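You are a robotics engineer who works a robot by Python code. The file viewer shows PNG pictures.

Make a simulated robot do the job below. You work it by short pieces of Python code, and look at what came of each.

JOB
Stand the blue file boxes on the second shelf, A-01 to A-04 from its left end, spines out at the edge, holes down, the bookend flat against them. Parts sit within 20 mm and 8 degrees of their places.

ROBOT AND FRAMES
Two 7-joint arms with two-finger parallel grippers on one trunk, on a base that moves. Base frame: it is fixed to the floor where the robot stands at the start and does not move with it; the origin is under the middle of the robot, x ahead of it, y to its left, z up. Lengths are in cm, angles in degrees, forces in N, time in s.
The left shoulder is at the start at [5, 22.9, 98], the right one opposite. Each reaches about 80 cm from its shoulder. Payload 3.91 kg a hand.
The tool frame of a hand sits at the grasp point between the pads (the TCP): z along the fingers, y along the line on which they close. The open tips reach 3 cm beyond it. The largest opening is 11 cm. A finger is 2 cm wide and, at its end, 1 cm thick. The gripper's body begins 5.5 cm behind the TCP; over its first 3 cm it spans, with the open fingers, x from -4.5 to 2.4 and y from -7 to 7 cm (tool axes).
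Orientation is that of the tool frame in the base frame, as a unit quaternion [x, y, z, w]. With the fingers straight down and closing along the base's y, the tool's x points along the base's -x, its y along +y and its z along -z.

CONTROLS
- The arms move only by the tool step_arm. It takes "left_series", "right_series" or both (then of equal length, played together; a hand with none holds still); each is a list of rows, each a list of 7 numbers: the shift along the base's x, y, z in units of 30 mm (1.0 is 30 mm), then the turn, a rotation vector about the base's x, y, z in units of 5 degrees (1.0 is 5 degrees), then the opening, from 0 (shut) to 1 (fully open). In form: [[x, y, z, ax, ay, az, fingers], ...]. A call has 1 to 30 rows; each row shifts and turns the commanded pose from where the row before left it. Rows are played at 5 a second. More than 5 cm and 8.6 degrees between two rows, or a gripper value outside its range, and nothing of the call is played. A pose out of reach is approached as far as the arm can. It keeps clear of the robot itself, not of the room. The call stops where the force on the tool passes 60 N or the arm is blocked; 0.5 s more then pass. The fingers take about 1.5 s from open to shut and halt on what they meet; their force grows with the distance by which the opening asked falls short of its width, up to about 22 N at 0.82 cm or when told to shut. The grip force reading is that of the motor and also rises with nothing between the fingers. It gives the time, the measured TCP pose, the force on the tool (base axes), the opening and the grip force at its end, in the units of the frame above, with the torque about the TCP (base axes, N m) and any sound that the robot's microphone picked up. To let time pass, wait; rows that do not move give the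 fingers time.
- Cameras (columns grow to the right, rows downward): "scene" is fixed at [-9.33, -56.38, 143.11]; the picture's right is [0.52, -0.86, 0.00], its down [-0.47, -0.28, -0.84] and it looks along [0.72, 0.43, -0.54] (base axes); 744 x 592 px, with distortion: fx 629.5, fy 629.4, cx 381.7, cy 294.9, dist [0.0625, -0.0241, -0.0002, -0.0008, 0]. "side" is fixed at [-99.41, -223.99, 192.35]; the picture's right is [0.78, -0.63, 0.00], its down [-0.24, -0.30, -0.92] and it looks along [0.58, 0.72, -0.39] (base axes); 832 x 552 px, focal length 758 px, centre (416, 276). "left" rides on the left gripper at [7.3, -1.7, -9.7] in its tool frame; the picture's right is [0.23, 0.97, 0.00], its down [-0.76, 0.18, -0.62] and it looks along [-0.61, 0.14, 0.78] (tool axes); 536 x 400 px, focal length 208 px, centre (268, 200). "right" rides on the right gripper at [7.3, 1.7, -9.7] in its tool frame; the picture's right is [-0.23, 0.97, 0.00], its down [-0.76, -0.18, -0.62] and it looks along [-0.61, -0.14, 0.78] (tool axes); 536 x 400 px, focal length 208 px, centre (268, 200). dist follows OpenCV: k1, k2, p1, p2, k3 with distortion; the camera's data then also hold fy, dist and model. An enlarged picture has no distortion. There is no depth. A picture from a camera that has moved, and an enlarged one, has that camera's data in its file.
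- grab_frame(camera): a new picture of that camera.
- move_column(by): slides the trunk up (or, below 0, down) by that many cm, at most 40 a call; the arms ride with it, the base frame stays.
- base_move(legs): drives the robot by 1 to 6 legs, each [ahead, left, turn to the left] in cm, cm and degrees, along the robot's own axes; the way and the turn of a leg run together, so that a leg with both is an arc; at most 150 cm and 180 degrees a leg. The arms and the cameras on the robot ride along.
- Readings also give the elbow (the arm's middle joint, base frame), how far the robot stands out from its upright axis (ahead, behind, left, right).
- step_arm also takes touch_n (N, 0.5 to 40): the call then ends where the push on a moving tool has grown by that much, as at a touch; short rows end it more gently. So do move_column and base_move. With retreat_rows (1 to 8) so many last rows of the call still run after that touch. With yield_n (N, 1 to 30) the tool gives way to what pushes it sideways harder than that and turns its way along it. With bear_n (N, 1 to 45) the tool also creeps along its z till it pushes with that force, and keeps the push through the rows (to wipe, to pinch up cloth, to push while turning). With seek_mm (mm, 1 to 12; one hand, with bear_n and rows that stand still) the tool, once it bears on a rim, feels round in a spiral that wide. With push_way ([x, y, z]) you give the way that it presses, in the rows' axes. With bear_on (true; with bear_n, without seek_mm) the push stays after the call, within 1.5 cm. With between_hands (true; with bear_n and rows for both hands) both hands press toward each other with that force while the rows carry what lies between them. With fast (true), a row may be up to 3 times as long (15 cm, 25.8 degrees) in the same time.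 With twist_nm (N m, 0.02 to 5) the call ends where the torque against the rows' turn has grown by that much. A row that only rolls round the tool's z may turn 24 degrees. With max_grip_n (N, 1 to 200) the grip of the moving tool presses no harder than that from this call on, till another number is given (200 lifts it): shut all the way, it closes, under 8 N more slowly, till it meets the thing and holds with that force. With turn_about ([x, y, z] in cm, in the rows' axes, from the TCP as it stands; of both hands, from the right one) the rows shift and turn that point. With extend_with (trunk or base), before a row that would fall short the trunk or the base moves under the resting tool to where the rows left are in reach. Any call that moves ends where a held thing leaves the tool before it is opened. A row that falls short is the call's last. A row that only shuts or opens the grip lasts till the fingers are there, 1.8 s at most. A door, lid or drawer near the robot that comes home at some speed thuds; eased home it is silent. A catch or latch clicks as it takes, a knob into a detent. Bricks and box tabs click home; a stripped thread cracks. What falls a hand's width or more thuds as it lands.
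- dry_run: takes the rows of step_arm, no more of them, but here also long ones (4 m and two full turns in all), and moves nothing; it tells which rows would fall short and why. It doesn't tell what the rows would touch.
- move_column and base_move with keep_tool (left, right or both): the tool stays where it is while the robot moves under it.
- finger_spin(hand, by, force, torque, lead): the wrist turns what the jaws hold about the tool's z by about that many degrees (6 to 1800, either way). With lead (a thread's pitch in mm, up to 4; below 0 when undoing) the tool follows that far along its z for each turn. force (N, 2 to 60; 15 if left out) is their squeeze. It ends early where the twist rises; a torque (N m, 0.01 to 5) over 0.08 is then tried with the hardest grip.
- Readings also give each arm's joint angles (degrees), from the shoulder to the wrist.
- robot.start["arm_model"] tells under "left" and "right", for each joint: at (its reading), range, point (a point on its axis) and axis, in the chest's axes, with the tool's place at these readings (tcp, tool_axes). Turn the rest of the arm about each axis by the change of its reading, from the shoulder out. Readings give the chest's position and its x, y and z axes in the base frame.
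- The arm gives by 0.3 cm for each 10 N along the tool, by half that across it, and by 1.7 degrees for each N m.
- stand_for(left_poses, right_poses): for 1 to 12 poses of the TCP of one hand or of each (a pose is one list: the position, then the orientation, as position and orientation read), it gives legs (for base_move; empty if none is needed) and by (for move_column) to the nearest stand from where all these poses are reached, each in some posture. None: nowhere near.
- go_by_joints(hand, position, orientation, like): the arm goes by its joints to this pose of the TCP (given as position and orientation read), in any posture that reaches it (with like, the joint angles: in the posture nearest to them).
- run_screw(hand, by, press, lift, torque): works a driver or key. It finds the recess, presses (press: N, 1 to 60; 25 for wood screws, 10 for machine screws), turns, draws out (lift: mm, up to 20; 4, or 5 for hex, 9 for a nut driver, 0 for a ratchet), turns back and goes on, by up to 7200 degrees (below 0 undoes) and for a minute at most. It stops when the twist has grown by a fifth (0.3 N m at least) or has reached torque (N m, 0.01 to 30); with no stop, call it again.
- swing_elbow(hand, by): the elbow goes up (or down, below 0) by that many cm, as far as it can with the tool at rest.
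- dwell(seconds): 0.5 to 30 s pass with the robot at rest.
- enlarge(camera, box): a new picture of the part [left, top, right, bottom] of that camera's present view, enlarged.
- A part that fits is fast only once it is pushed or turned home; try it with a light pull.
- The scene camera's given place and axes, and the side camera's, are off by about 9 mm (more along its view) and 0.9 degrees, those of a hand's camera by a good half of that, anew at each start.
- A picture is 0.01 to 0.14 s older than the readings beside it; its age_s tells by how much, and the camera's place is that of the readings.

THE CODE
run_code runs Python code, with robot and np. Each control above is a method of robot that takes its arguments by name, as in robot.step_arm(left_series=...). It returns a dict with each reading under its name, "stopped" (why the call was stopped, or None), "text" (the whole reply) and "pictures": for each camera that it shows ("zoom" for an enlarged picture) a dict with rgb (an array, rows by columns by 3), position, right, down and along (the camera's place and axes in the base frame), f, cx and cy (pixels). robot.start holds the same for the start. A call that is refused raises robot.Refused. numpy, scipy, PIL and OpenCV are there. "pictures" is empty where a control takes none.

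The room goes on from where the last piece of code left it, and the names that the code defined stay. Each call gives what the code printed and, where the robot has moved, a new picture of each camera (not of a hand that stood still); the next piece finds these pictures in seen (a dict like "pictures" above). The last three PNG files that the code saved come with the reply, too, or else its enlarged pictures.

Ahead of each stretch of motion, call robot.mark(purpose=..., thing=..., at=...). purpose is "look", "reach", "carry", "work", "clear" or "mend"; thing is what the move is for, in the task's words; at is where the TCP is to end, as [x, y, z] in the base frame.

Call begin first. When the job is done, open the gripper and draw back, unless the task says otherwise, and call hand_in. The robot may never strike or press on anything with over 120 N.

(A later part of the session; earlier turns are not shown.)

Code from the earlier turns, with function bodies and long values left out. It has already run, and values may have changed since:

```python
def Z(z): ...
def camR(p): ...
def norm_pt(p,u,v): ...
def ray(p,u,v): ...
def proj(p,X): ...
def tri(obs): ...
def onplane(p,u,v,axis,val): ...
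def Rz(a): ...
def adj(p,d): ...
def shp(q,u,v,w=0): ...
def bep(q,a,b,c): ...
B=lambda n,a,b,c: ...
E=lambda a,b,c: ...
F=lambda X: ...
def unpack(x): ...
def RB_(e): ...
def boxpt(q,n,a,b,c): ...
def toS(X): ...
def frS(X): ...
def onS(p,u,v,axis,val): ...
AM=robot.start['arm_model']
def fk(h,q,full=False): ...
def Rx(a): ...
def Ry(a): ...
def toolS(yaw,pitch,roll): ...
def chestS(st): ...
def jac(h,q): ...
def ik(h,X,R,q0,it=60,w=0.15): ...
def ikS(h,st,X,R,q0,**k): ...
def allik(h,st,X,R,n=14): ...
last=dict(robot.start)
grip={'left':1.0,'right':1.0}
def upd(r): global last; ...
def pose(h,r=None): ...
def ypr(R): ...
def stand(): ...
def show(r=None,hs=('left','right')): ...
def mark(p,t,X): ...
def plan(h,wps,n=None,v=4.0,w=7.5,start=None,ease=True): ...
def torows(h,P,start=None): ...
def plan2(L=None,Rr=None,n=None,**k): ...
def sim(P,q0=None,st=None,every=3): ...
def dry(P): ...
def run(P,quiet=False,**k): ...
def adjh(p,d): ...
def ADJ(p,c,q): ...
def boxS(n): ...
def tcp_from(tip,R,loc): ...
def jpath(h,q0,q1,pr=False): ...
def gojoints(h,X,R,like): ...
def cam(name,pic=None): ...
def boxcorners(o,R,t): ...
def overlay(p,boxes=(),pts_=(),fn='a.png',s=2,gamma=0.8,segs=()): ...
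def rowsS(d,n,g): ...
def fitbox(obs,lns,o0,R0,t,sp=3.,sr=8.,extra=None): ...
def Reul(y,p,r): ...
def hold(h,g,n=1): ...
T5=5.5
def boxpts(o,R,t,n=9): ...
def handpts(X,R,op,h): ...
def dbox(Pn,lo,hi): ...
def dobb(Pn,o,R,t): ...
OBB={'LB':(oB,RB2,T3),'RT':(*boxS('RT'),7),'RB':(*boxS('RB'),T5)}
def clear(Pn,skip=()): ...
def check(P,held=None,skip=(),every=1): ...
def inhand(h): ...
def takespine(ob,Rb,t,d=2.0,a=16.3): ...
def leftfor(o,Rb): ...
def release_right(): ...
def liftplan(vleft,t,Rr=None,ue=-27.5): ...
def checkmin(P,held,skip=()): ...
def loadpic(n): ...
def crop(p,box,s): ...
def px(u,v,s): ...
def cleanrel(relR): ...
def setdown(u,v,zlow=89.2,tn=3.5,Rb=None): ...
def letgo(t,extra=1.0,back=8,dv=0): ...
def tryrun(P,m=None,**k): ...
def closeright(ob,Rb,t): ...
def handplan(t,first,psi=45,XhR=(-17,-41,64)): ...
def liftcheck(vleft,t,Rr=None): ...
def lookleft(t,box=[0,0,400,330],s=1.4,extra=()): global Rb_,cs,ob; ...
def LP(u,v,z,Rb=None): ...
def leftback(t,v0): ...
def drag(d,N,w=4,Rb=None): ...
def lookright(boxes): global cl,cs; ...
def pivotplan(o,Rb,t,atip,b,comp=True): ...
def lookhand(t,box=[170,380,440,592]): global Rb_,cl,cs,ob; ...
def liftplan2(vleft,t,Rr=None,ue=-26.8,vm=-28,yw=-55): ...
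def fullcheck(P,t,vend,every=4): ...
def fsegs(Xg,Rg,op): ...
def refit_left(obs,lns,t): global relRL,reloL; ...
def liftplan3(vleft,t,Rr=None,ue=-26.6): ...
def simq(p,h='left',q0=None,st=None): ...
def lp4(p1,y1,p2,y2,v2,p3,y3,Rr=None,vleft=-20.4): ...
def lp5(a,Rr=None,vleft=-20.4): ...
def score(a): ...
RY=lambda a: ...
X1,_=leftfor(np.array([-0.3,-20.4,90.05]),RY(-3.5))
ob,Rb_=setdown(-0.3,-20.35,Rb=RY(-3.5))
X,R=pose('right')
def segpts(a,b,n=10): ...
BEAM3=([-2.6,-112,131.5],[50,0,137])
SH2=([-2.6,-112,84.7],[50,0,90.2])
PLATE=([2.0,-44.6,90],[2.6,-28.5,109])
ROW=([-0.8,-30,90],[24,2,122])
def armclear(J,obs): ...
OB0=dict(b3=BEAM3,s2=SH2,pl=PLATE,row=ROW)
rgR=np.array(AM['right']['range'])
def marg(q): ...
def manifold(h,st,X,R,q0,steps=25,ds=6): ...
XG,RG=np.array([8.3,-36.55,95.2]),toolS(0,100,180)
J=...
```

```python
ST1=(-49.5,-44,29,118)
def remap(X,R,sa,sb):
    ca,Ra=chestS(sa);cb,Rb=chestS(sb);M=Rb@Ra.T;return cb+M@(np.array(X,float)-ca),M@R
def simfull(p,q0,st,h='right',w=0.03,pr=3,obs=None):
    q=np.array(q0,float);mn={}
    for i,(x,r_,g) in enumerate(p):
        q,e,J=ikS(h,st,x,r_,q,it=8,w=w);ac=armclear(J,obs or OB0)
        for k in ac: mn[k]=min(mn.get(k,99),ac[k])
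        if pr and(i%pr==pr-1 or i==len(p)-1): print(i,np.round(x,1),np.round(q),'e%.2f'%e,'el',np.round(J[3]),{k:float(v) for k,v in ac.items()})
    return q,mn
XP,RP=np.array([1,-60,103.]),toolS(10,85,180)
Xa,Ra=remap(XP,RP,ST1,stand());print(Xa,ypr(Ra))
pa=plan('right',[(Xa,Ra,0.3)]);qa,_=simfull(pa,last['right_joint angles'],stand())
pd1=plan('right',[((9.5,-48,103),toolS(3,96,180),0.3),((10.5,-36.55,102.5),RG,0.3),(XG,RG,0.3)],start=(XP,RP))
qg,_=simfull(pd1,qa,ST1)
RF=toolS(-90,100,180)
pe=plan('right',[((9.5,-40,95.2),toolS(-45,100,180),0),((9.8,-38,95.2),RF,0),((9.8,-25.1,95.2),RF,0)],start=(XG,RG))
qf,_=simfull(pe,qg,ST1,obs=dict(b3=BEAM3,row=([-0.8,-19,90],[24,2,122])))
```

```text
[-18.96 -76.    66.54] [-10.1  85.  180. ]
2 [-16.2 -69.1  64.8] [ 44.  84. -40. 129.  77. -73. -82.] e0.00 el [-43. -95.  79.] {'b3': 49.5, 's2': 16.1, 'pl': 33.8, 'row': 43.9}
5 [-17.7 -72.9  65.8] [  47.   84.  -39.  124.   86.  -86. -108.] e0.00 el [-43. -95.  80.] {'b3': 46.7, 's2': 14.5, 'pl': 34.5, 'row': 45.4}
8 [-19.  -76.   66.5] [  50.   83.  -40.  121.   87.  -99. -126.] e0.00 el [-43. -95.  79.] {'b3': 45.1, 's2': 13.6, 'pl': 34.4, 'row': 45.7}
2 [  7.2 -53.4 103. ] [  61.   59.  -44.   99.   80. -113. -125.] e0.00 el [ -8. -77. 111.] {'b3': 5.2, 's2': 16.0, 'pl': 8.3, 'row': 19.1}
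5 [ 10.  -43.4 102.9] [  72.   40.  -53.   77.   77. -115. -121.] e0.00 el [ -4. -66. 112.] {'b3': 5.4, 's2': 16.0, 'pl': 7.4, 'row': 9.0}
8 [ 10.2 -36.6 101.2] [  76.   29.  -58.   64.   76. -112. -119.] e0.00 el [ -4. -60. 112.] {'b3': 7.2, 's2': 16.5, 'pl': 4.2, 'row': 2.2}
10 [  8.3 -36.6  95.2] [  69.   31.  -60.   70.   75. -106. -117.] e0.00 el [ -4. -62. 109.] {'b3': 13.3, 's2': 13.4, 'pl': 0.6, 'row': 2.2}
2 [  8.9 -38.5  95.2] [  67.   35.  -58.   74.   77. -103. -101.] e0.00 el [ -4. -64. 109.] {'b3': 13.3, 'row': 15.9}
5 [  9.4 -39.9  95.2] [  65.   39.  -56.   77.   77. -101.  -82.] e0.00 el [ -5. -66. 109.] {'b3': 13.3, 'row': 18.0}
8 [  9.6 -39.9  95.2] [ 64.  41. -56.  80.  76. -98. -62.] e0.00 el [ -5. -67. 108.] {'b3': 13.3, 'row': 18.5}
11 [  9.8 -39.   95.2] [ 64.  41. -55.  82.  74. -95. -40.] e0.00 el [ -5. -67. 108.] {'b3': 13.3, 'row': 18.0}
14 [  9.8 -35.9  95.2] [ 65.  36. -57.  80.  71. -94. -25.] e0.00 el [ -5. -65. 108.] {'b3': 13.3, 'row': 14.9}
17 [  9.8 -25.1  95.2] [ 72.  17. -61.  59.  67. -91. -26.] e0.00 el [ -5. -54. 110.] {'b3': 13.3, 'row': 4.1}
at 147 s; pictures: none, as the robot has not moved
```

```python
q,e,J=ikS('right',ST1,XG,RG,[103,33,-122,72,118,-76,-121]);M=manifold('right',ST1,XG,RG,q,ds=5)
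for m in M[::2]: print(m[0],np.round(m[1]),{k:float(v) for k,v in armclear(m[2],OB0).items()},np.round(m[2][3]))
m=min(M,key=lambda m:abs(m[2][3][2]-119))
back=[(XP,RP,0.3)]+pd1;qa,_=simfull(back[::-1],m[1],ST1,w=0.0,pr=4)
print('forward');qg,mn=simfull(pd1,qa,ST1);print(mn)
qf,_=simfull(pe,qg,ST1,obs=dict(b3=BEAM3,row=([-0.8,-19,90],[24,2,122])),pr=6)
print(jpath('right',np.array(last['right_joint angles']),qa,pr=True))
```

```text
-19 [ 113.   22. -145.   70.  140.  -66. -129.] {'b3': -1.2, 's2': 14.0, 'pl': 3.7, 'row': 2.2} [ -5. -57. 128.]
-17 [ 111.   25. -139.   70.  134.  -68. -126.] {'b3': -0.4, 's2': 14.0, 'pl': 3.7, 'row': 2.2} [ -4. -59. 127.]
-15 [ 108.   27. -132.   70.  128.  -71. -124.] {'b3': 0.7, 's2': 14.0, 'pl': 3.7, 'row': 2.2} [ -4. -60. 125.]
-13 [ 105.   29. -126.   70.  123.  -74. -122.] {'b3': 2.0, 's2': 14.0, 'pl': 3.7, 'row': 2.2} [ -4. -60. 124.]
-11 [ 102.   31. -119.   70.  117.  -77. -120.] {'b3': 3.5, 's2': 14.0, 'pl': 3.7, 'row': 2.2} [ -3. -61. 123.]
-9 [  98.   33. -113.   70.  112.  -80. -118.] {'b3': 5.0, 's2': 14.0, 'pl': 3.7, 'row': 2.2} [ -3. -62. 121.]
-7 [  94.   34. -106.   70.  107.  -83. -117.] {'b3': 6.5, 's2': 14.0, 'pl': 3.7, 'row': 2.2} [ -3. -62. 119.]
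-5 [  90.   34.  -99.   70.  102.  -87. -116.] {'b3': 8.1, 's2': 14.0, 'pl': 3.7, 'row': 2.2} [ -3. -63. 118.]
-3 [  86.   35.  -92.   70.   97.  -90. -116.] {'b3': 9.7, 's2': 14.0, 'pl': 3.1, 'row': 2.2} [ -3. -63. 116.]
-1 [  82.   35.  -84.   70.   93.  -93. -115.] {'b3': 11.3, 's2': 14.0, 'pl': 2.6, 'row': 2.2} [ -3. -63. 115.]
1 [  78.   34.  -77.   70.   88.  -97. -115.] {'b3': 12.9, 's2': 14.0, 'pl': 2.0, 'row': 2.2} [ -3. -63. 113.]
3 [  75.   33.  -70.   70.   83. -100. -116.] {'b3': 13.3, 's2': 14.0, 'pl': 1.5, 'row': 2.2} [ -4. -62. 111.]
5 [  71.   32.  -64.   70.   78. -104. -116.] {'b3': 13.3, 's2': 14.0, 'pl': 0.9, 'row': 2.2} [ -4. -62. 110.]
7 [  67.   30.  -57.   70.   73. -107. -117.] {'b3': 13.3, 's2': 12.8, 'pl': 0.3, 'row': 2.2} [ -4. -61. 108.]
9 [  64.   28.  -50.   70.   68. -110. -118.] {'b3': 13.3, 's2': 11.4, 'pl': -0.3, 'row': 2.2} [ -5. -61. 107.]
11 [  61.   26.  -44.   70.   62. -114. -120.] {'b3': 13.3, 's2': 10.2, 'pl': -0.9, 'row': 2.2} [ -6. -60. 106.]
3 [ 10.5 -36.7 102.6] [  99.   32. -100.   64.  107.  -93. -120.] e0.00 el [ -3. -62. 122.] {'b3': 4.2, 's2': 21.4, 'pl': 8.0, 'row': 2.4}
7 [  8.8 -50.5 103. ] [ 104.   59. -102.   91.  100.  -92. -124.] e0.00 el [ -7. -76. 122.] {'b3': 4.5, 's2': 22.0, 'pl': 7.6, 'row': 16.2}
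11 [  1. -60. 103.] [ 109.   85. -102.  121.   91.  -92. -126.] e0.00 el [-15. -86. 119.] {'b3': 5.3, 's2': 21.9, 'pl': 13.1, 'row': 25.9}
forward
2 [  7.2 -53.4 103. ] [ 104.   66. -101.   99.   97.  -92. -124.] e0.00 el [ -8. -79. 121.] {'b3': 4.9, 's2': 22.0, 'pl': 8.3, 'row': 19.1}
5 [ 10.  -43.4 102.9] [ 100.   45.  -99.   77.  103.  -94. -121.] e0.00 el [ -4. -69. 122.] {'b3': 4.4, 's2': 21.8, 'pl': 7.4, 'row': 9.0}
8 [ 10.2 -36.6 101.2] [  96.   33.  -97.   64.  105.  -94. -119.] e0.00 el [ -3. -62. 120.] {'b3': 5.6, 's2': 20.0, 'pl': 7.1, 'row': 2.2}
10 [  8.3 -36.6  95.2] [  90.   34.  -98.   70.  101.  -87. -116.] e0.00 el [ -3. -63. 118.] {'b3': 8.4, 's2': 14.0, 'pl': 3.6, 'row': 2.2}
{'b3': np.float64(4.4), 's2': np.float64(14.0), 'pl': np.float64(3.6), 'row': np.float64(2.2)}
5 [  9.4 -39.9  95.2] [ 88.  43. -95.  77. 100. -82. -82.] e0.00 el [ -4. -67. 117.] {'b3': 8.9, 'row': 18.0}
11 [  9.8 -39.   95.2] [ 87.  45. -93.  82.  95. -77. -38.] e0.00 el [ -4. -68. 117.] {'b3': 9.2, 'row': 18.0}
17 [  9.8 -25.1  95.2] [ 86.  21. -91.  59.  92. -77. -24.] e0.00 el [ -4. -55. 116.] {'b3': 10.0, 'row': 4.1}
0.0 [-14.99 -66.04  64.12] tips [-17.89 -68.29  57.97] [ -8.85 -62.58  65.36] el [-42.29 -94.54  77.36] wr [-25.25 -69.88  79.64]
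0.1 [-15.06 -66.94  64.05] tips [-17.94 -69.91  58.21] [ -9.15 -62.97  64.81] el [-42.02 -94.54  78.04] wr [-24.62 -70.12  80.16]
0.2 [-15.2  -67.92  64.07] tips [-18.02 -71.55  58.59] [ -9.58 -63.48  64.3 ] el [-41.86 -94.55  78.71] wr [-24.02 -70.44  80.71]
0.3 [-15.41 -68.95  64.17] tips [-18.13 -73.18  59.08] [-10.13 -64.12  63.86] el [-41.8  -94.58  79.37] wr [-23.46 -70.84  81.27]
0.4 [-15.69 -70.02  64.34] tips [-18.28 -74.78  59.66] [-10.82 -64.85  63.49] el [-41.82 -94.63  79.99] wr [-22.93 -71.33  81.86]
0.5 [-16.06 -71.11  64.58] tips [-18.46 -76.32  60.3 ] [-11.63 -65.64  63.21] el [-41.92 -94.69  80.58] wr [-22.43 -71.89  82.46]
0.6 [-16.5  -72.18  64.88] tips [-18.68 -77.77  60.98] [-12.59 -66.48  63.04] el [-42.1  -94.77  81.12] wr [-21.98 -72.53  83.07]
0.7 [-17.02 -73.23  65.24] tips [-18.93 -79.13  61.67] [-13.66 -67.32  62.98] el [-42.34 -94.86  81.6 ] wr [-21.57 -73.24  83.68]
0.8 [-17.6  -74.22  65.64] tips [-19.21 -80.37  62.34] [-14.86 -68.14  63.04] el [-42.63 -94.95  82.01] wr [-21.2  -74.01  84.29]
0.9 [-18.25 -75.15  66.07] tips [-19.52 -81.48  62.97] [-16.17 -68.92  63.23] el [-42.96 -95.05  82.35] wr [-20.87 -74.83  84.89]
1.0 [-18.96 -76.    66.54] tips [-19.84 -82.45  63.55] [-17.56 -69.65  63.55] el [-43.32 -95.15  82.61] wr [-20.59 -75.7   85.47]
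(np.float64(-8.847654802397754), np.float64(57.9695411749403))
at 147 s; pictures: none, as the robot has not moved
```

```python
X,R=pose('left');g=(T5+1.25)/11;X0=X+[0,-0.2,0];zb=R[:,2]*[1,1,0]
p=[(X0,R,g)]*3+[(X0-zb*s,R,g) for s in(1,2.5,4.3,6.5)]
grip['left']=g
XL,RL=np.array([-14.5,-25,104.]),toolS(-8,25,0)
p+=plan('left',[(XL,RL,g)],start=p[-1][:2],n=5,ease=False)
P={'left':p};simfull(p,last['left_joint angles'],stand(),h='left',pr=4)
d=robot.dry_run(**{h+'_series':torows(h,p) for h,p in P.items()});print(d['text'])
if 'every row' in d['text']:
    mark('clear','blue file box A-04',XL);r=run(P)
    ps=robot.enlarge(camera='scene',box=[90,10,430,340]);cs=cam('scene',Z(ps));OBB['A4']=(ob,Rb_,T5);overlay(cs,list(OBB.values()),s=1.4)
```

```text
3 [  0.2 -23.3 106.6] [126.  32. -96.  85.  44. -45.  69.] e0.00 el [-40.  -2.  97.] {'b3': 23.0, 's2': 15.1, 'pl': 12.2, 'row': 8.2}
7 [ -7.2 -23.4 106.1] [130.  40. -92. 100.  53. -56.  66.] e0.00 el [-43.   1.  98.] {'b3': 26.0, 's2': 20.4, 'pl': 19.1, 'row': 15.5}
11 [-14.5 -25.  104. ] [135.  41. -86. 102.  82. -72.  53.] e0.00 el [-45.   1.  99.] {'b3': 28.1, 's2': 26.6, 'pl': 24.8, 'row': 21.5}
every row is in reach
t 150.0 stopped None stand [-60.9 -43.6   8.9  81.6]
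left [-14.59 -25.01 103.85] ypr [-8.16 25.26 -0.11] F [ 0.36  0.2  -0.3 ] T [0.01 0.03 0.  ] w 6.79 gf 0.0 q [141.  41. -94. 102.  86. -67.  53.] el [-47.   1. 101.]
>> left joints allow a turn about the tool's z of: [220.0, -120.0]
>> stops so far: 1
at 150 s; pictures: scene, left, side, a.png
```

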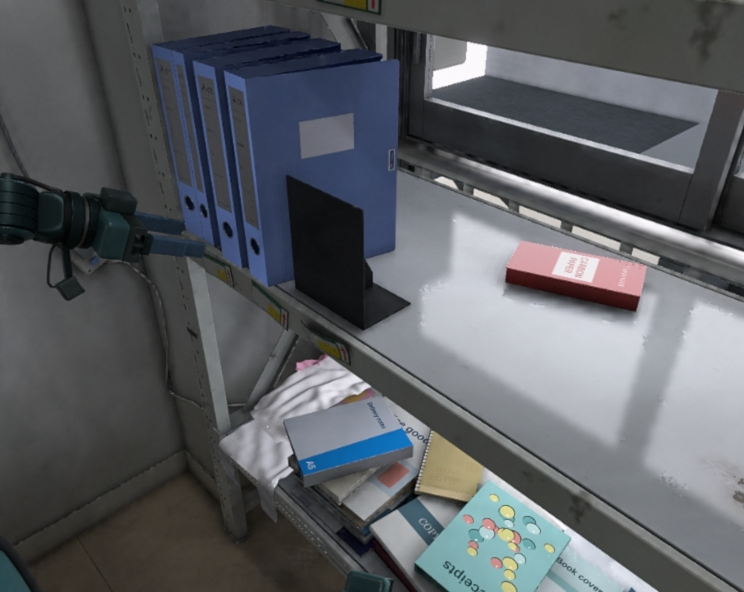

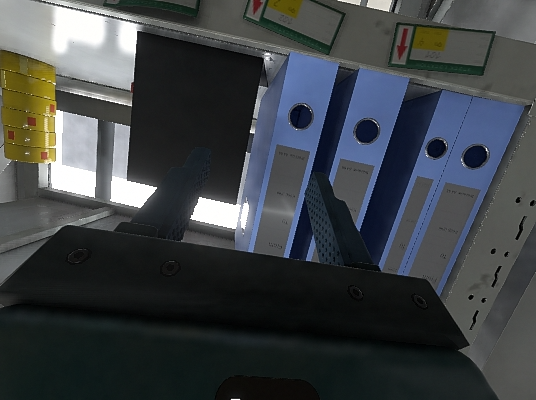

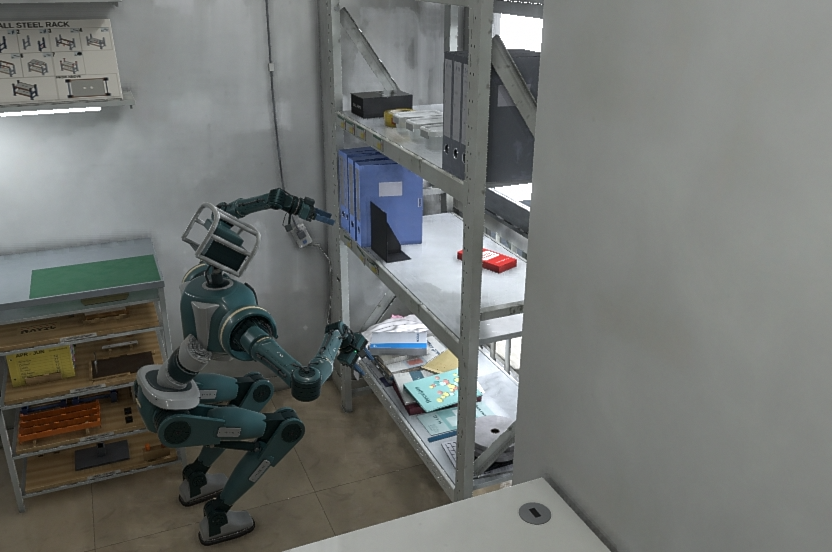

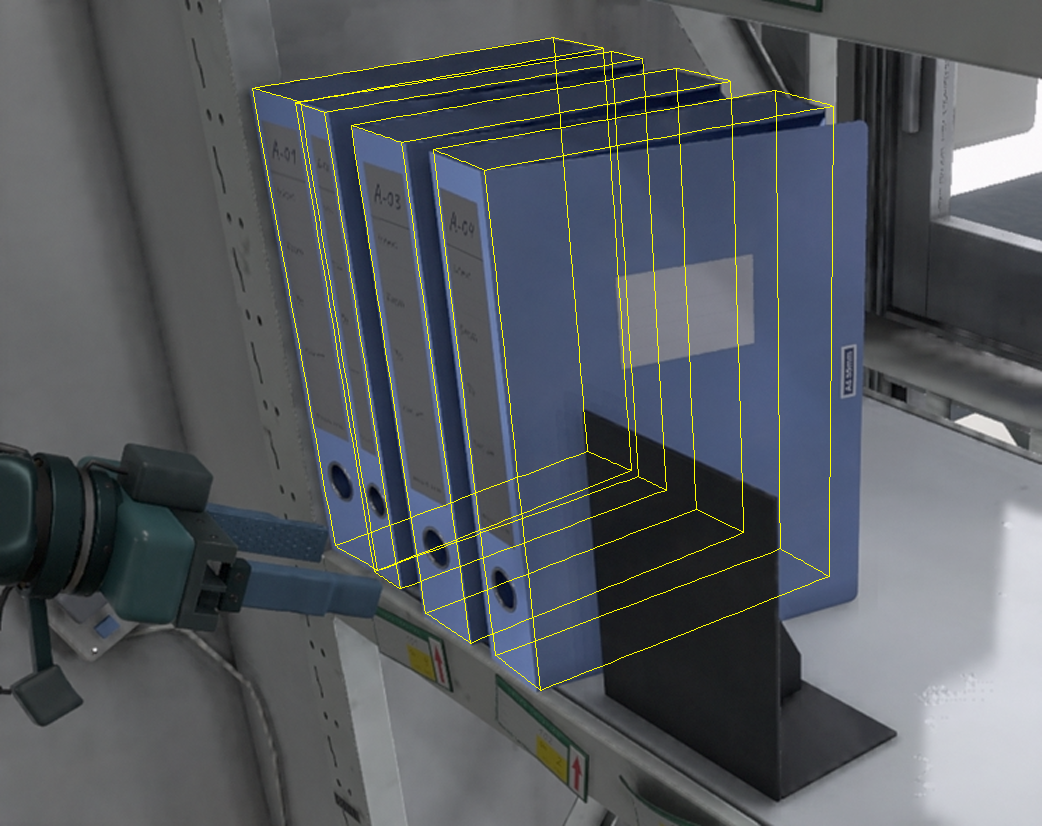

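```python
cl=cam('left')
print('stack base',onS(cl,55,66,2,90.05),onS(cl,25,56,2,90.05),onS(cl,2,52,2,90.05))
print('lid far bottom',onS(cs,*px(857,600,1.4),2,90.1),'far top',onS(cs,*px(866,121,1.4),2,121.8))
pl_=robot.enlarge(camera='left',box=[100,0,400,224]);c2=cam('left',Z(pl_))
BK=[((2.1,-28.6,90.05),(2.1,-28.6,108.9)),((2.1,-28.6,108.9),(2.1,-44.5,108.9)),((2.1,-44.5,90.05),(2.1,-44.5,108.9)),((2.1,-44.5,90.05),(2.1,-28.6,90.05))]
overlay(c2,[],segs=BK,s=2,fn='b.png',gamma=0.55)
ps=robot.enlarge(camera='scene',box=[275,165,435,335]);c3=cam('scene',Z(ps))
RB=[((2.4,-36.55,108.9),(11,-36.55,92.8)),((11,-36.55,92.8),(11,-36.55,90.3)),((11,-36.55,90.3),(2.4,-36.55,90.3)),((2.1,-44.5,90.2),(12,-44.5,90.2)),((12,-28.6,90.2),(12,-44.5,90.2))]
overlay(c3,[],segs=BK+RB,s=1.4,fn='a.png',gamma=0.5)
pd_=robot.enlarge(camera='side',box=[355,195,425,268]);c4=cam('side',Z(pd_));overlay(c4,[],segs=BK+RB,s=1.2,fn='c.png',gamma=0.6)
```

```text
stack base [ 35.59 -90.99  90.05] [ 31.1  -94.12  90.05] [  32.4  -101.94   90.05]
lid far bottom [ 21.96 -30.99  90.1 ] far top [ 21.95 -31.02 121.8 ]
at 150 s; pictures: b.png, a.png, c.png
```

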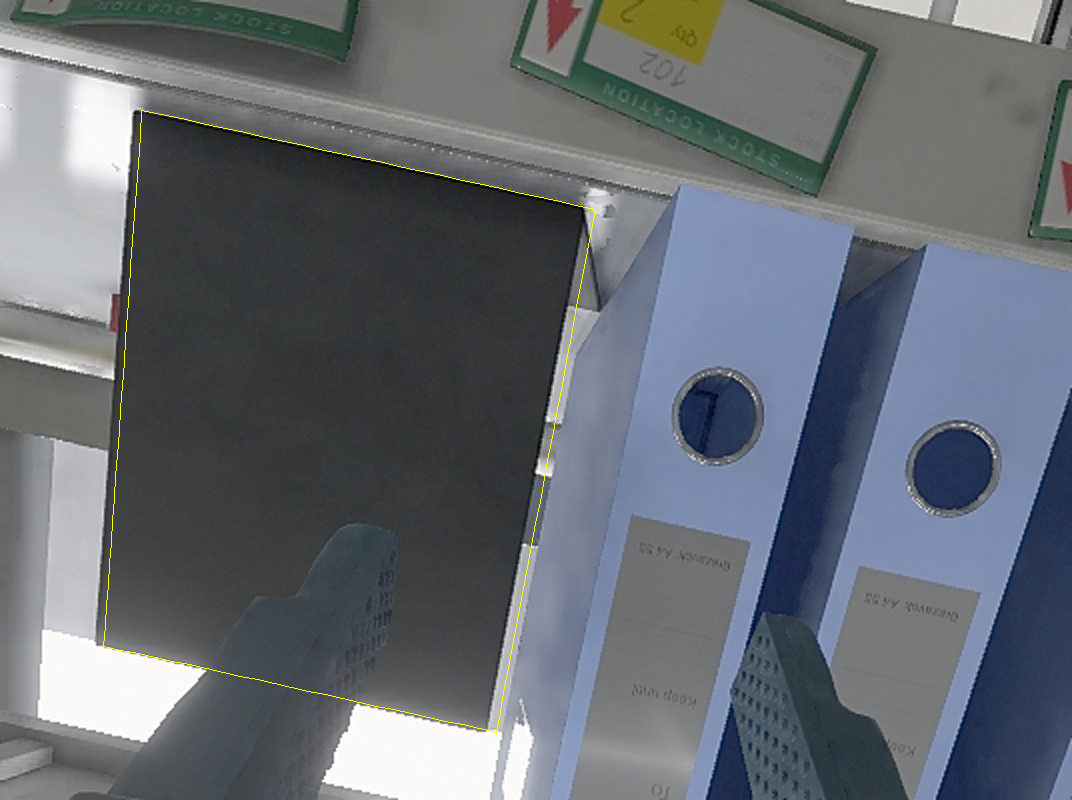

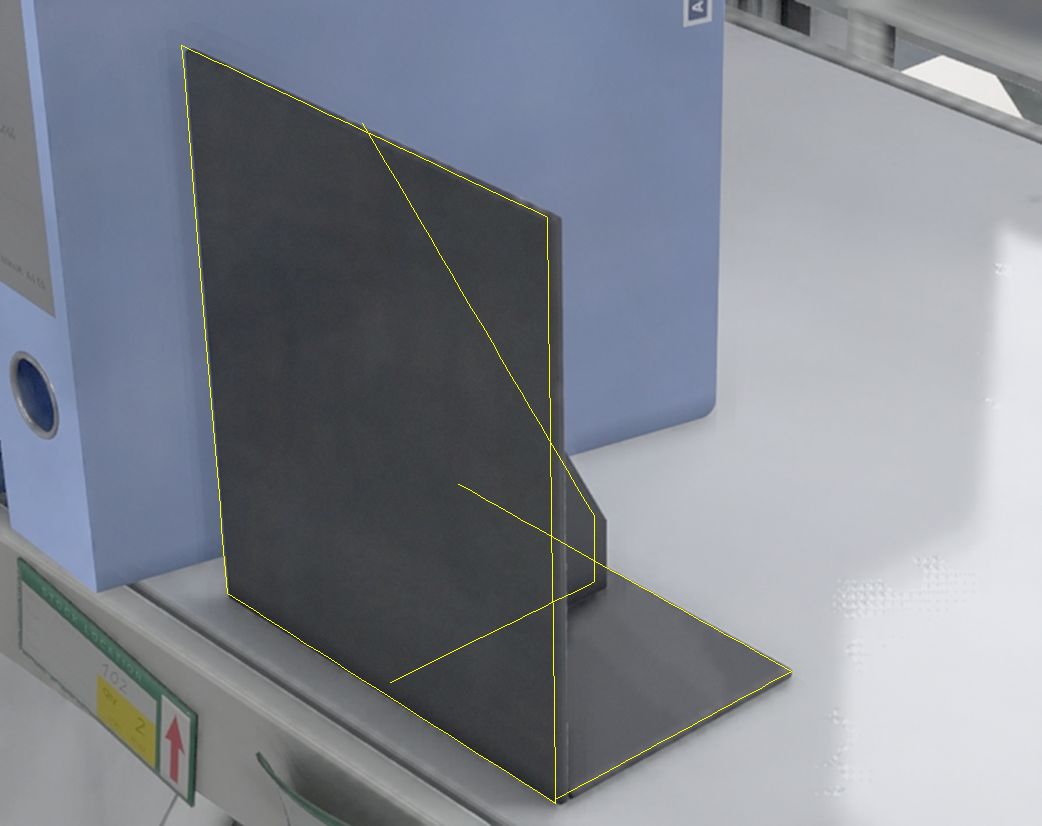

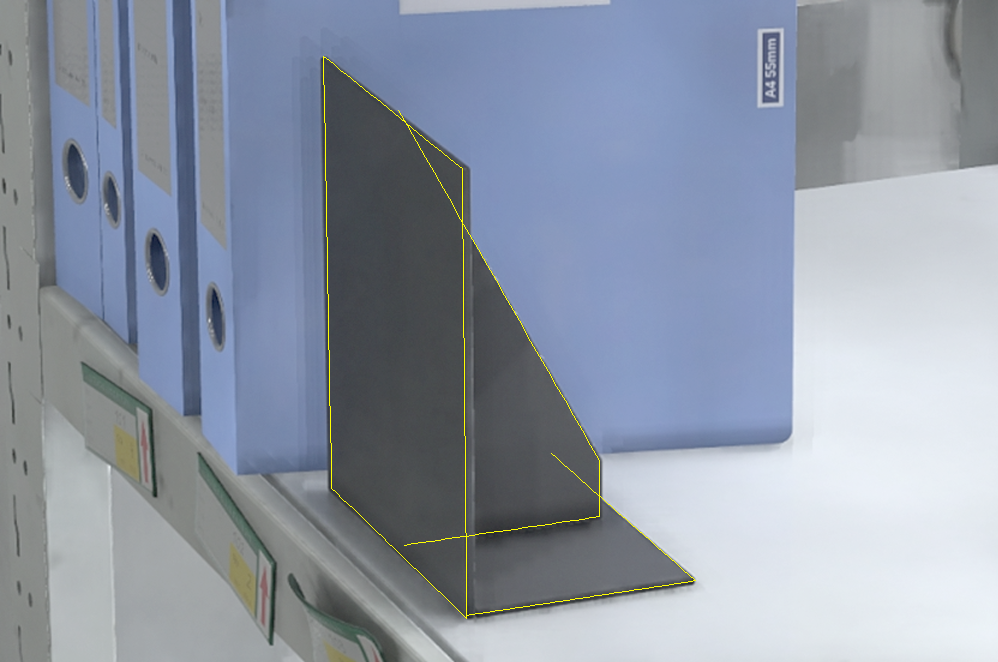

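```python
XG,RG=np.array([7.0,-36.72,97.25]),toolS(0,117,180)
mark('reach','bookend',XG)
r=upd(robot.move_column(by=36.5,keep_tool='left'));show(r)
```

```text
t 156.0 stopped None stand [-60.8 -43.7   8.9 117.8]
left [-14.46 -25.06 103.88] ypr [-8.28 25.18 -0.2 ] F [0.23 1.41 0.2 ] T [ 0.   -0.01 -0.03] w 6.79 gf 0.0 q [ 102.   47. -116.  132.   14.  -61.   98.] el [-41.   5. 122.]
right [-15.03 -66.06 100.53] ypr [ 20.32  54.74 -99.7 ] F [-0.31  0.74 -0.3 ] T [ 0.    0.03 -0.01] w 5.07 gf 0.1 q [ 39.  80. -40. 134.  61. -68. -58.] el [-42. -95. 114.]
>> stops so far: 1
at 156 s; pictures: scene, right, side
```

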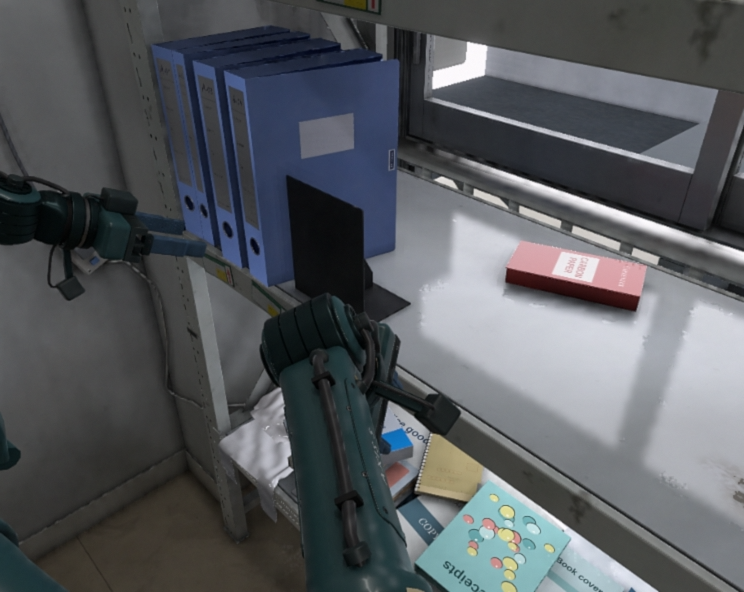

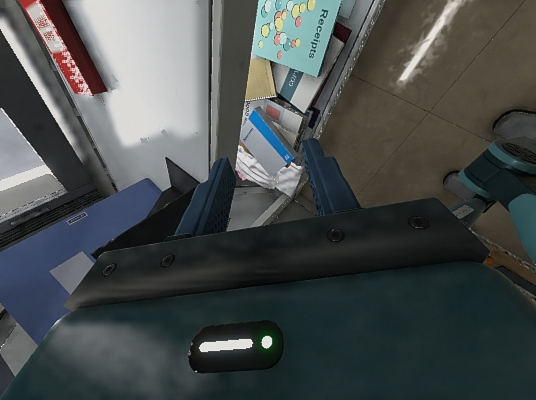

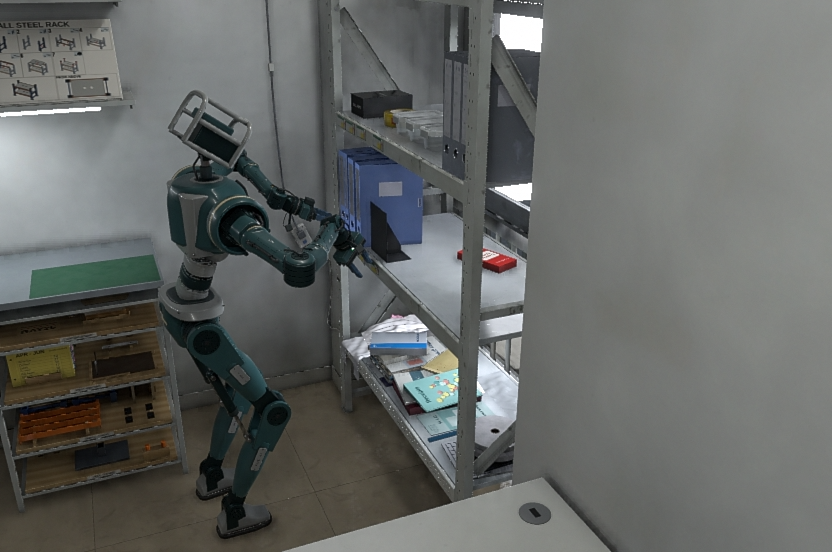

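```python
ST1=(-48,-43.5,29,117.8)
OB0['row']=([-0.8,-31,90],[24,2,122])
XP,RP=np.array([2,-60,103.]),toolS(12,82,180)
XC,RC=np.array([9.3,-36.72,104.0]),toolS(0,103,180)
pd1=plan('right',[((9.0,-47,104),toolS(3,97,180),0.36),(XC,RC,0.36)],start=(XP,RP))
pd2=plan('right',[((8.6,-36.72,100.6),toolS(0,112,180),0.36),(XG,RG,0.36)],start=(XC,RC),v=2,w=4)
q,e,J=ikS('right',ST1,XG,RG,[94,34,-106,70,107,-95,-117]);M=manifold('right',ST1,XG,RG,q,ds=5)
m=min(M,key=lambda m:abs(m[2][3][2]-119.5));print(np.round(m[1]))
back=[(XP,RP,0.3)]+pd1+pd2;qa,_=simfull(back[::-1],m[1],ST1,w=0.0,pr=40)
print('forward');qg,mn=simfull(pd1+pd2,qa,ST1);print(mn)
RF=toolS(-90,117,180)
pe=plan('right',[((9.5,-40,97.6),toolS(-35,117,180),0),((9.8,-38,97.6),RF,0),((9.8,-23.8,97.3),RF,0)],start=(XG,RG))
qf,_=simfull(pe,qg,ST1,obs=dict(b3=BEAM3,row=([-0.8,-19,90],[24,2,122])),pr=6)
Xa,Ra=remap(XP,RP,ST1,stand());print(Xa,ypr(Ra),np.round(qa))
print(jpath('right',np.array(last['right_joint angles']),qa))
# left arm under the base move
ql=np.array(last['left_joint angles']);XLc,RLc=pose('left');s0=np.array(stand())
for s in np.linspace(0,1,5):
    st=s0+(np.array(ST1)-s0)*s;ql,e,J=ikS('left',st,XLc,RLc,ql,it=15,w=0.03);print(np.round(ql),round(e,2),np.round(J[3]))
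```

```text
[  94.   32. -106.   63.  122.  -94. -123.]
14 [  2. -60. 103.] [ 118.   88. -111.  124.   89.  -91. -127.] e0.00 el [-15. -87. 119.] {'b3': 5.4, 's2': 21.9, 'pl': 13.2, 'row': 25.1}
forward
2 [  7.5 -52.4 103.8] [ 112.   65. -109.  102.  100.  -90. -123.] e0.00 el [ -7. -78. 123.] {'b3': 3.6, 's2': 22.8, 'pl': 8.2, 'row': 17.1}
5 [  9.2 -42.2 104. ] [ 105.   45. -105.   81.  110.  -92. -118.] e0.00 el [ -3. -68. 123.] {'b3': 2.5, 's2': 22.8, 'pl': 7.9, 'row': 6.9}
8 [  9.3 -36.7 103.4] [ 101.   34. -102.   68.  113.  -95. -118.] e0.00 el [ -2. -62. 122.] {'b3': 3.6, 's2': 22.0, 'pl': 8.3, 'row': 1.4}
11 [  8.2 -36.7  99.5] [  94.   33.  -99.   63.  116.  -98. -121.] e0.00 el [ -2. -61. 119.] {'b3': 6.7, 's2': 17.4, 'pl': 7.1, 'row': 1.4}
13 [  7.  -36.7  97.2] [  90.   33.  -98.   63.  117.  -97. -121.] e0.00 el [ -1. -61. 118.] {'b3': 8.4, 's2': 14.8, 'pl': 5.5, 'row': 1.4}
{'b3': np.float64(2.5), 's2': np.float64(14.8), 'pl': np.float64(5.5), 'row': np.float64(1.4)}
5 [  9.5 -40.   97.6] [ 88.  47. -93.  73. 117. -85. -90.] e0.00 el [ -2. -69. 117.] {'b3': 9.1, 'row': 20.4}
11 [  9.8 -38.7  97.6] [ 88.  55. -92.  89. 107. -65. -43.] e0.00 el [ -4. -73. 117.] {'b3': 9.2, 'row': 21.5}
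17 [  9.8 -23.8  97.3] [ 87.  31. -91.  74.  97. -61. -21.] e0.00 el [ -2. -60. 116.] {'b3': 9.8, 'row': 6.6}
[-19.49 -76.39 103.01] [ -8.1  82.  180. ] [ 118.   88. -111.  124.   89.  -91. -127.]
(np.float64(-8.787423165469818), np.float64(94.32685226931437))
[  98.   48. -112.  132.   14.  -62.   95.] 0.0 [-41.   5. 120.]
[  95.   45. -108.  134.   14.  -64.   93.] 0.0 [-40.   5. 119.]
[  91.   41. -105.  136.   13.  -66.   91.] 0.0 [-40.   6. 118.]
[  88.   38. -103.  139.   13.  -68.   89.] 0.0 [-40.   6. 116.]
[  85.   36. -101.  141.   12.  -69.   86.] 0.0 [-40.   6. 115.]
at 156 s; pictures: none, as the robot has not moved
```

```python
ST1=(-48.5,-43.5,31,117.8)
q,e,J=ikS('right',ST1,XG,RG,[94,34,-106,70,107,-95,-117]);M=manifold('right',ST1,XG,RG,q,ds=3)
m=min(M,key=lambda m:abs(m[2][3][2]-116.5));print(np.round(m[1]))
qa,_=simfull(back[::-1],m[1],ST1,w=0.0,pr=40)
qg,mn=simfull(pd1+pd2,qa,ST1,pr=7);print(mn)
Xa,Ra=remap(XP,RP,ST1,stand());print(Xa,ypr(Ra),np.round(qa))
print(jpath('right',np.array(last['right_joint angles']),qa))
mark('reach','bookend',Xa)
r=gojoints('right',Xa,Ra,qa)
```

```text
[  87.   36.  -92.   64.  113.  -99. -120.]
14 [  2. -60. 103.] [ 101.   91.  -93.  124.   88.  -92. -128.] e0.00 el [-15. -86. 118.] {'b3': 5.4, 's2': 21.9, 'pl': 13.2, 'row': 25.1}
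6 [  9.3 -38.6 104. ] [  96.   42.  -91.   75.  104. -100. -115.] e0.00 el [ -2. -65. 120.] {'b3': 4.6, 's2': 22.7, 'pl': 8.2, 'row': 3.2}
13 [  7.  -36.7  97.2] [  85.   36.  -88.   64.  110. -101. -119.] e0.00 el [ -1. -61. 116.] {'b3': 10.3, 's2': 14.8, 'pl': 4.9, 'row': 1.4}
{'b3': np.float64(4.3), 's2': np.float64(14.8), 'pl': np.float64(4.9), 'row': np.float64(1.4)}
[-20.19 -78.   103.01] [-10.1  82.  180. ] [ 101.   91.  -93.  124.   88.  -92. -128.]
(np.float64(-8.787423165469818), np.float64(94.32685226931437))
t 158.6 stopped None stand [-60.7 -43.7   8.9 117.8]
right [-20.12 -78.05 103.15] ypr [  -9.88   81.54 -179.73] F [-0.25  0.14  0.  ] T [-0.01 -0.   -0.03] w 5.07 gf 0.0 q [  62.   92.  -54.  124.   89.  -91. -128.] el [-46. -96. 119.]
>> stops so far: 1
at 159 s; pictures: scene, right, side
```

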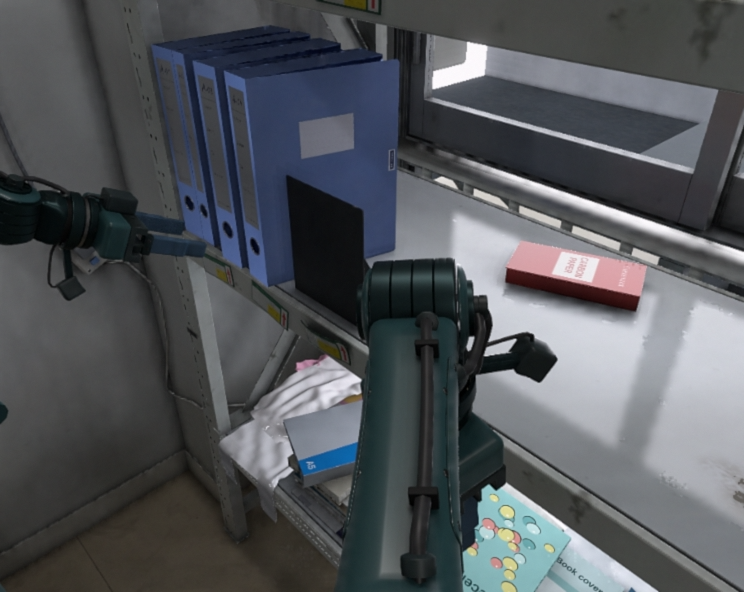

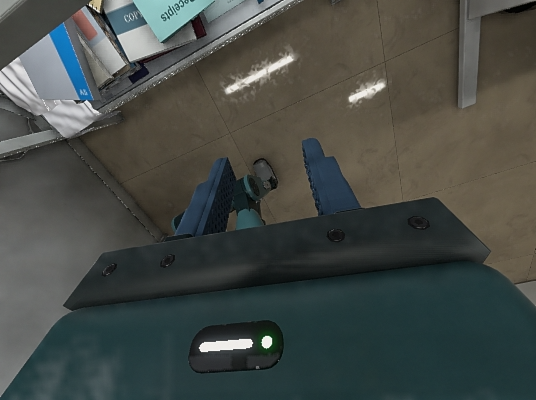

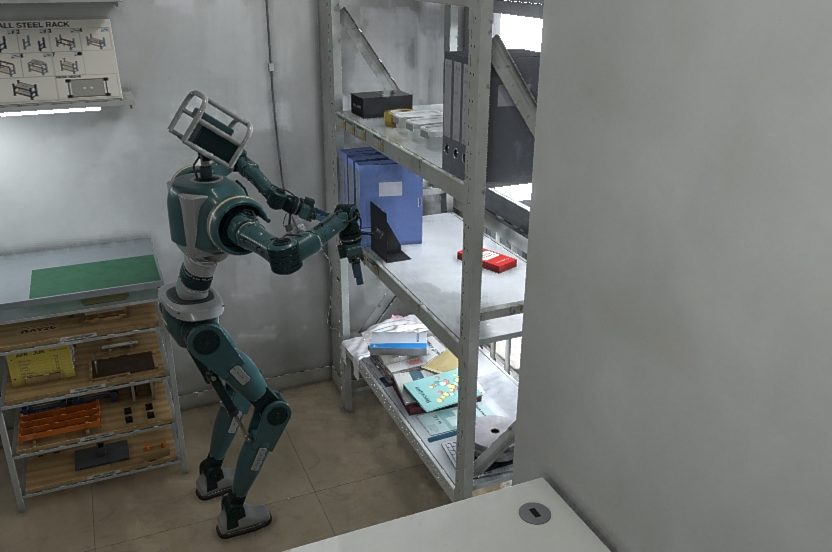

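```python
mark('reach','bookend',XP)
r=upd(robot.base_move(legs=[[11.8,-3.2,22]],keep_tool='left'));show(r)
```

```text
t 162.4 stopped None stand [-48.8 -42.6  30.9 117.6]
left [-14.44 -25.05 103.92] ypr [-7.67 25.11  0.12] F [-0.49  1.01  0.3 ] T [ 0.01 -0.01  0.01] w 6.79 gf 0.1 q [  99.   28. -112.  138.   12.  -66.   99.] el [-39.   5. 121.]
right [  1.79 -59.31 103.05] ypr [  11.98   81.63 -179.67] F [-0.07 -0.12  0.7 ] T [-0.03  0.01  0.01] w 5.07 gf 0.0 q [  62.   92.  -54.  124.   89.  -91. -128.] el [-15. -86. 118.]
>> stops so far: 1
at 162 s; pictures: scene, right, side
```

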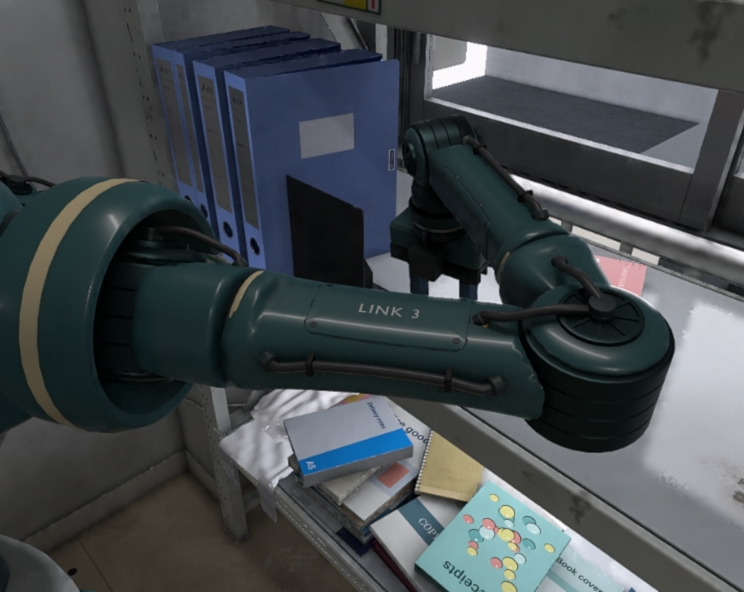

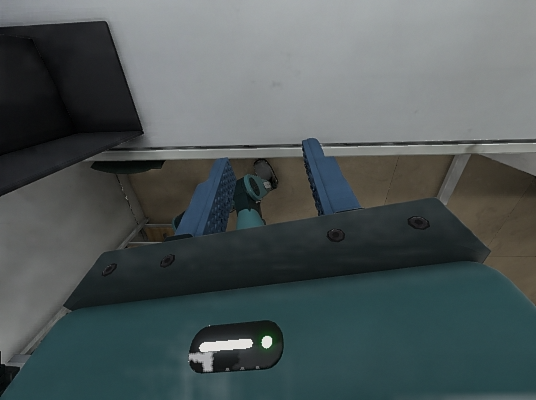

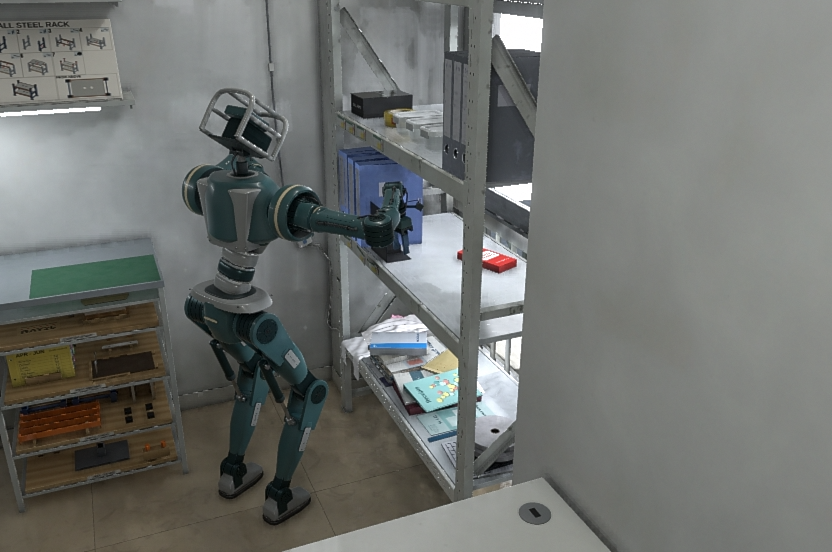

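```python
def bksegs(o,Rb=np.eye(3)):
    # o: plate front face, bottom middle; local x = foot direction, y = left
    pts=lambda *a:o+Rb@np.array(a,float)
    S=[((0,8,0),(0,8,18.85)),((0,8,18.85),(0,-8,18.85)),((0,-8,0),(0,-8,18.85)),((0,-8,0),(0,8,0)),((0,-8,.2),(9.9,-8,.2)),((9.9,-8,.2),(9.9,8,.2)),((0,8,.2),(9.9,8,.2)),((.3,0,18.85),(9,0,2.7)),((9,0,2.7),(9,0,.2)),((9,0,.2),(.3,0,.2))]
    return [(pts(*a),pts(*b)) for a,b in S]
BO=np.array([2.1,-36.72,90.05])
overlay(cam('right'),segs=bksegs(BO)+[((0,-20,90.05),(0,-100,90.05)),((-1.1,-20,90.05),(-1.1,-100,90.05))],s=2,gamma=0.5)
def bkdist(Pn,o=BO,Rb=np.eye(3)):
    L_=(Pn-o)@Rb
    g=np.array([[s,0,h] for s in np.linspace(.3,9,30) for h in np.linspace(0,18.85-1.86*(s-.3),14)])
    return round(dbox(L_,[0,-8,0],[.3,8,18.85]),1),round(float(np.linalg.norm(L_[:,None]-g[None],axis=2).min())-0.15,1)
pd1=plan('right',[((9.2,-47,104),toolS(3,97,180),0.36),(XC,RC,0.36)])
qg,mn=simfull(pd1+pd2,last['right_joint angles'],stand(),pr=1)
print([bkdist(handpts(x,r_,g*11,'right')) for x,r_,g in pd1+pd2])
print(robot.dry_run(right_series=torows('right',pd1+pd2))['text'])
```

```text
0 [  3.2 -57.9 103.2] [  62.   86.  -52.  120.   88.  -96. -127.] e0.00 el [-14. -84. 117.] {'b3': 5.1, 's2': 22.1, 'pl': 11.3, 'row': 22.9}
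1 [  5.7 -55.1 103.6] [  65.   75.  -51.  110.   87. -103. -125.] e0.00 el [-10. -80. 115.] {'b3': 4.7, 's2': 20.0, 'pl': 9.3, 'row': 19.9}
2 [  7.8 -52.  103.8] [  68.   66.  -53.  101.   85. -109. -124.] e0.00 el [ -7. -76. 113.] {'b3': 4.4, 's2': 18.2, 'pl': 8.1, 'row': 16.8}
3 [  9.  -48.9 104. ] [  71.   58.  -54.   93.   85. -112. -122.] e0.00 el [ -5. -73. 113.] {'b3': 4.3, 's2': 17.4, 'pl': 7.7, 'row': 13.5}
4 [  9.2 -45.6 104. ] [  74.   52.  -56.   87.   85. -114. -119.] e0.00 el [ -4. -69. 113.] {'b3': 4.4, 's2': 17.2, 'pl': 7.6, 'row': 10.2}
5 [  9.3 -42.2 104. ] [  76.   46.  -58.   81.   86. -115. -116.] e0.00 el [ -3. -66. 113.] {'b3': 4.5, 's2': 17.3, 'pl': 7.9, 'row': 6.8}
6 [  9.3 -38.6 104. ] [  78.   39.  -59.   75.   86. -115. -115.] e0.00 el [ -2. -63. 113.] {'b3': 4.6, 's2': 17.6, 'pl': 7.1, 'row': 3.2}
7 [  9.3 -36.7 104. ] [  79.   36.  -60.   71.   86. -114. -114.] e0.00 el [ -2. -61. 114.] {'b3': 4.7, 's2': 17.9, 'pl': 6.4, 'row': 1.4}
8 [  9.3 -36.7 103.4] [  79.   36.  -61.   70.   87. -114. -115.] e0.00 el [ -2. -61. 113.] {'b3': 5.4, 's2': 17.7, 'pl': 6.1, 'row': 1.4}
9 [  9.  -36.7 102.2] [  78.   35.  -61.   68.   89. -114. -116.] e0.00 el [ -2. -60. 113.] {'b3': 6.9, 's2': 17.2, 'pl': 5.4, 'row': 1.4}
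10 [  8.7 -36.7 100.9] [  76.   35.  -62.   65.   90. -114. -117.] e0.00 el [ -2. -60. 112.] {'b3': 8.6, 's2': 16.6, 'pl': 4.7, 'row': 1.4}
11 [  8.2 -36.7  99.5] [  75.   34.  -62.   65.   92. -114. -117.] e0.00 el [ -2. -60. 112.] {'b3': 10.3, 's2': 16.0, 'pl': 4.0, 'row': 1.4}
12 [  7.4 -36.7  98. ] [  73.   34.  -63.   65.   93. -113. -117.] e0.00 el [ -2. -60. 111.] {'b3': 12.1, 's2': 15.2, 'pl': 3.3, 'row': 1.4}
13 [  7.  -36.7  97.2] [  72.   35.  -63.   65.   94. -112. -117.] e0.00 el [ -3. -60. 110.] {'b3': 13.0, 's2': 14.8, 'pl': 2.9, 'row': 1.4}
[(np.float64(6.2), 13.9), (np.float64(4.6), 11.7), (np.float64(1.0), 8.7), (np.float64(2.2), 5.8), (np.float64(3.0), 3.5), (np.float64(3.5), 2.7), (np.float64(3.8), 0.9), (np.float64(4.0), 2.1), (np.float64(4.0), 2.3), (np.float64(4.1), 2.0), (np.float64(4.1), 1.8), (np.float64(3.7), 1.8), (np.float64(2.8), 1.0), (np.float64(2.3), 0.3)]
every row is in reach
at 162 s; pictures: scene, side, a.png
```

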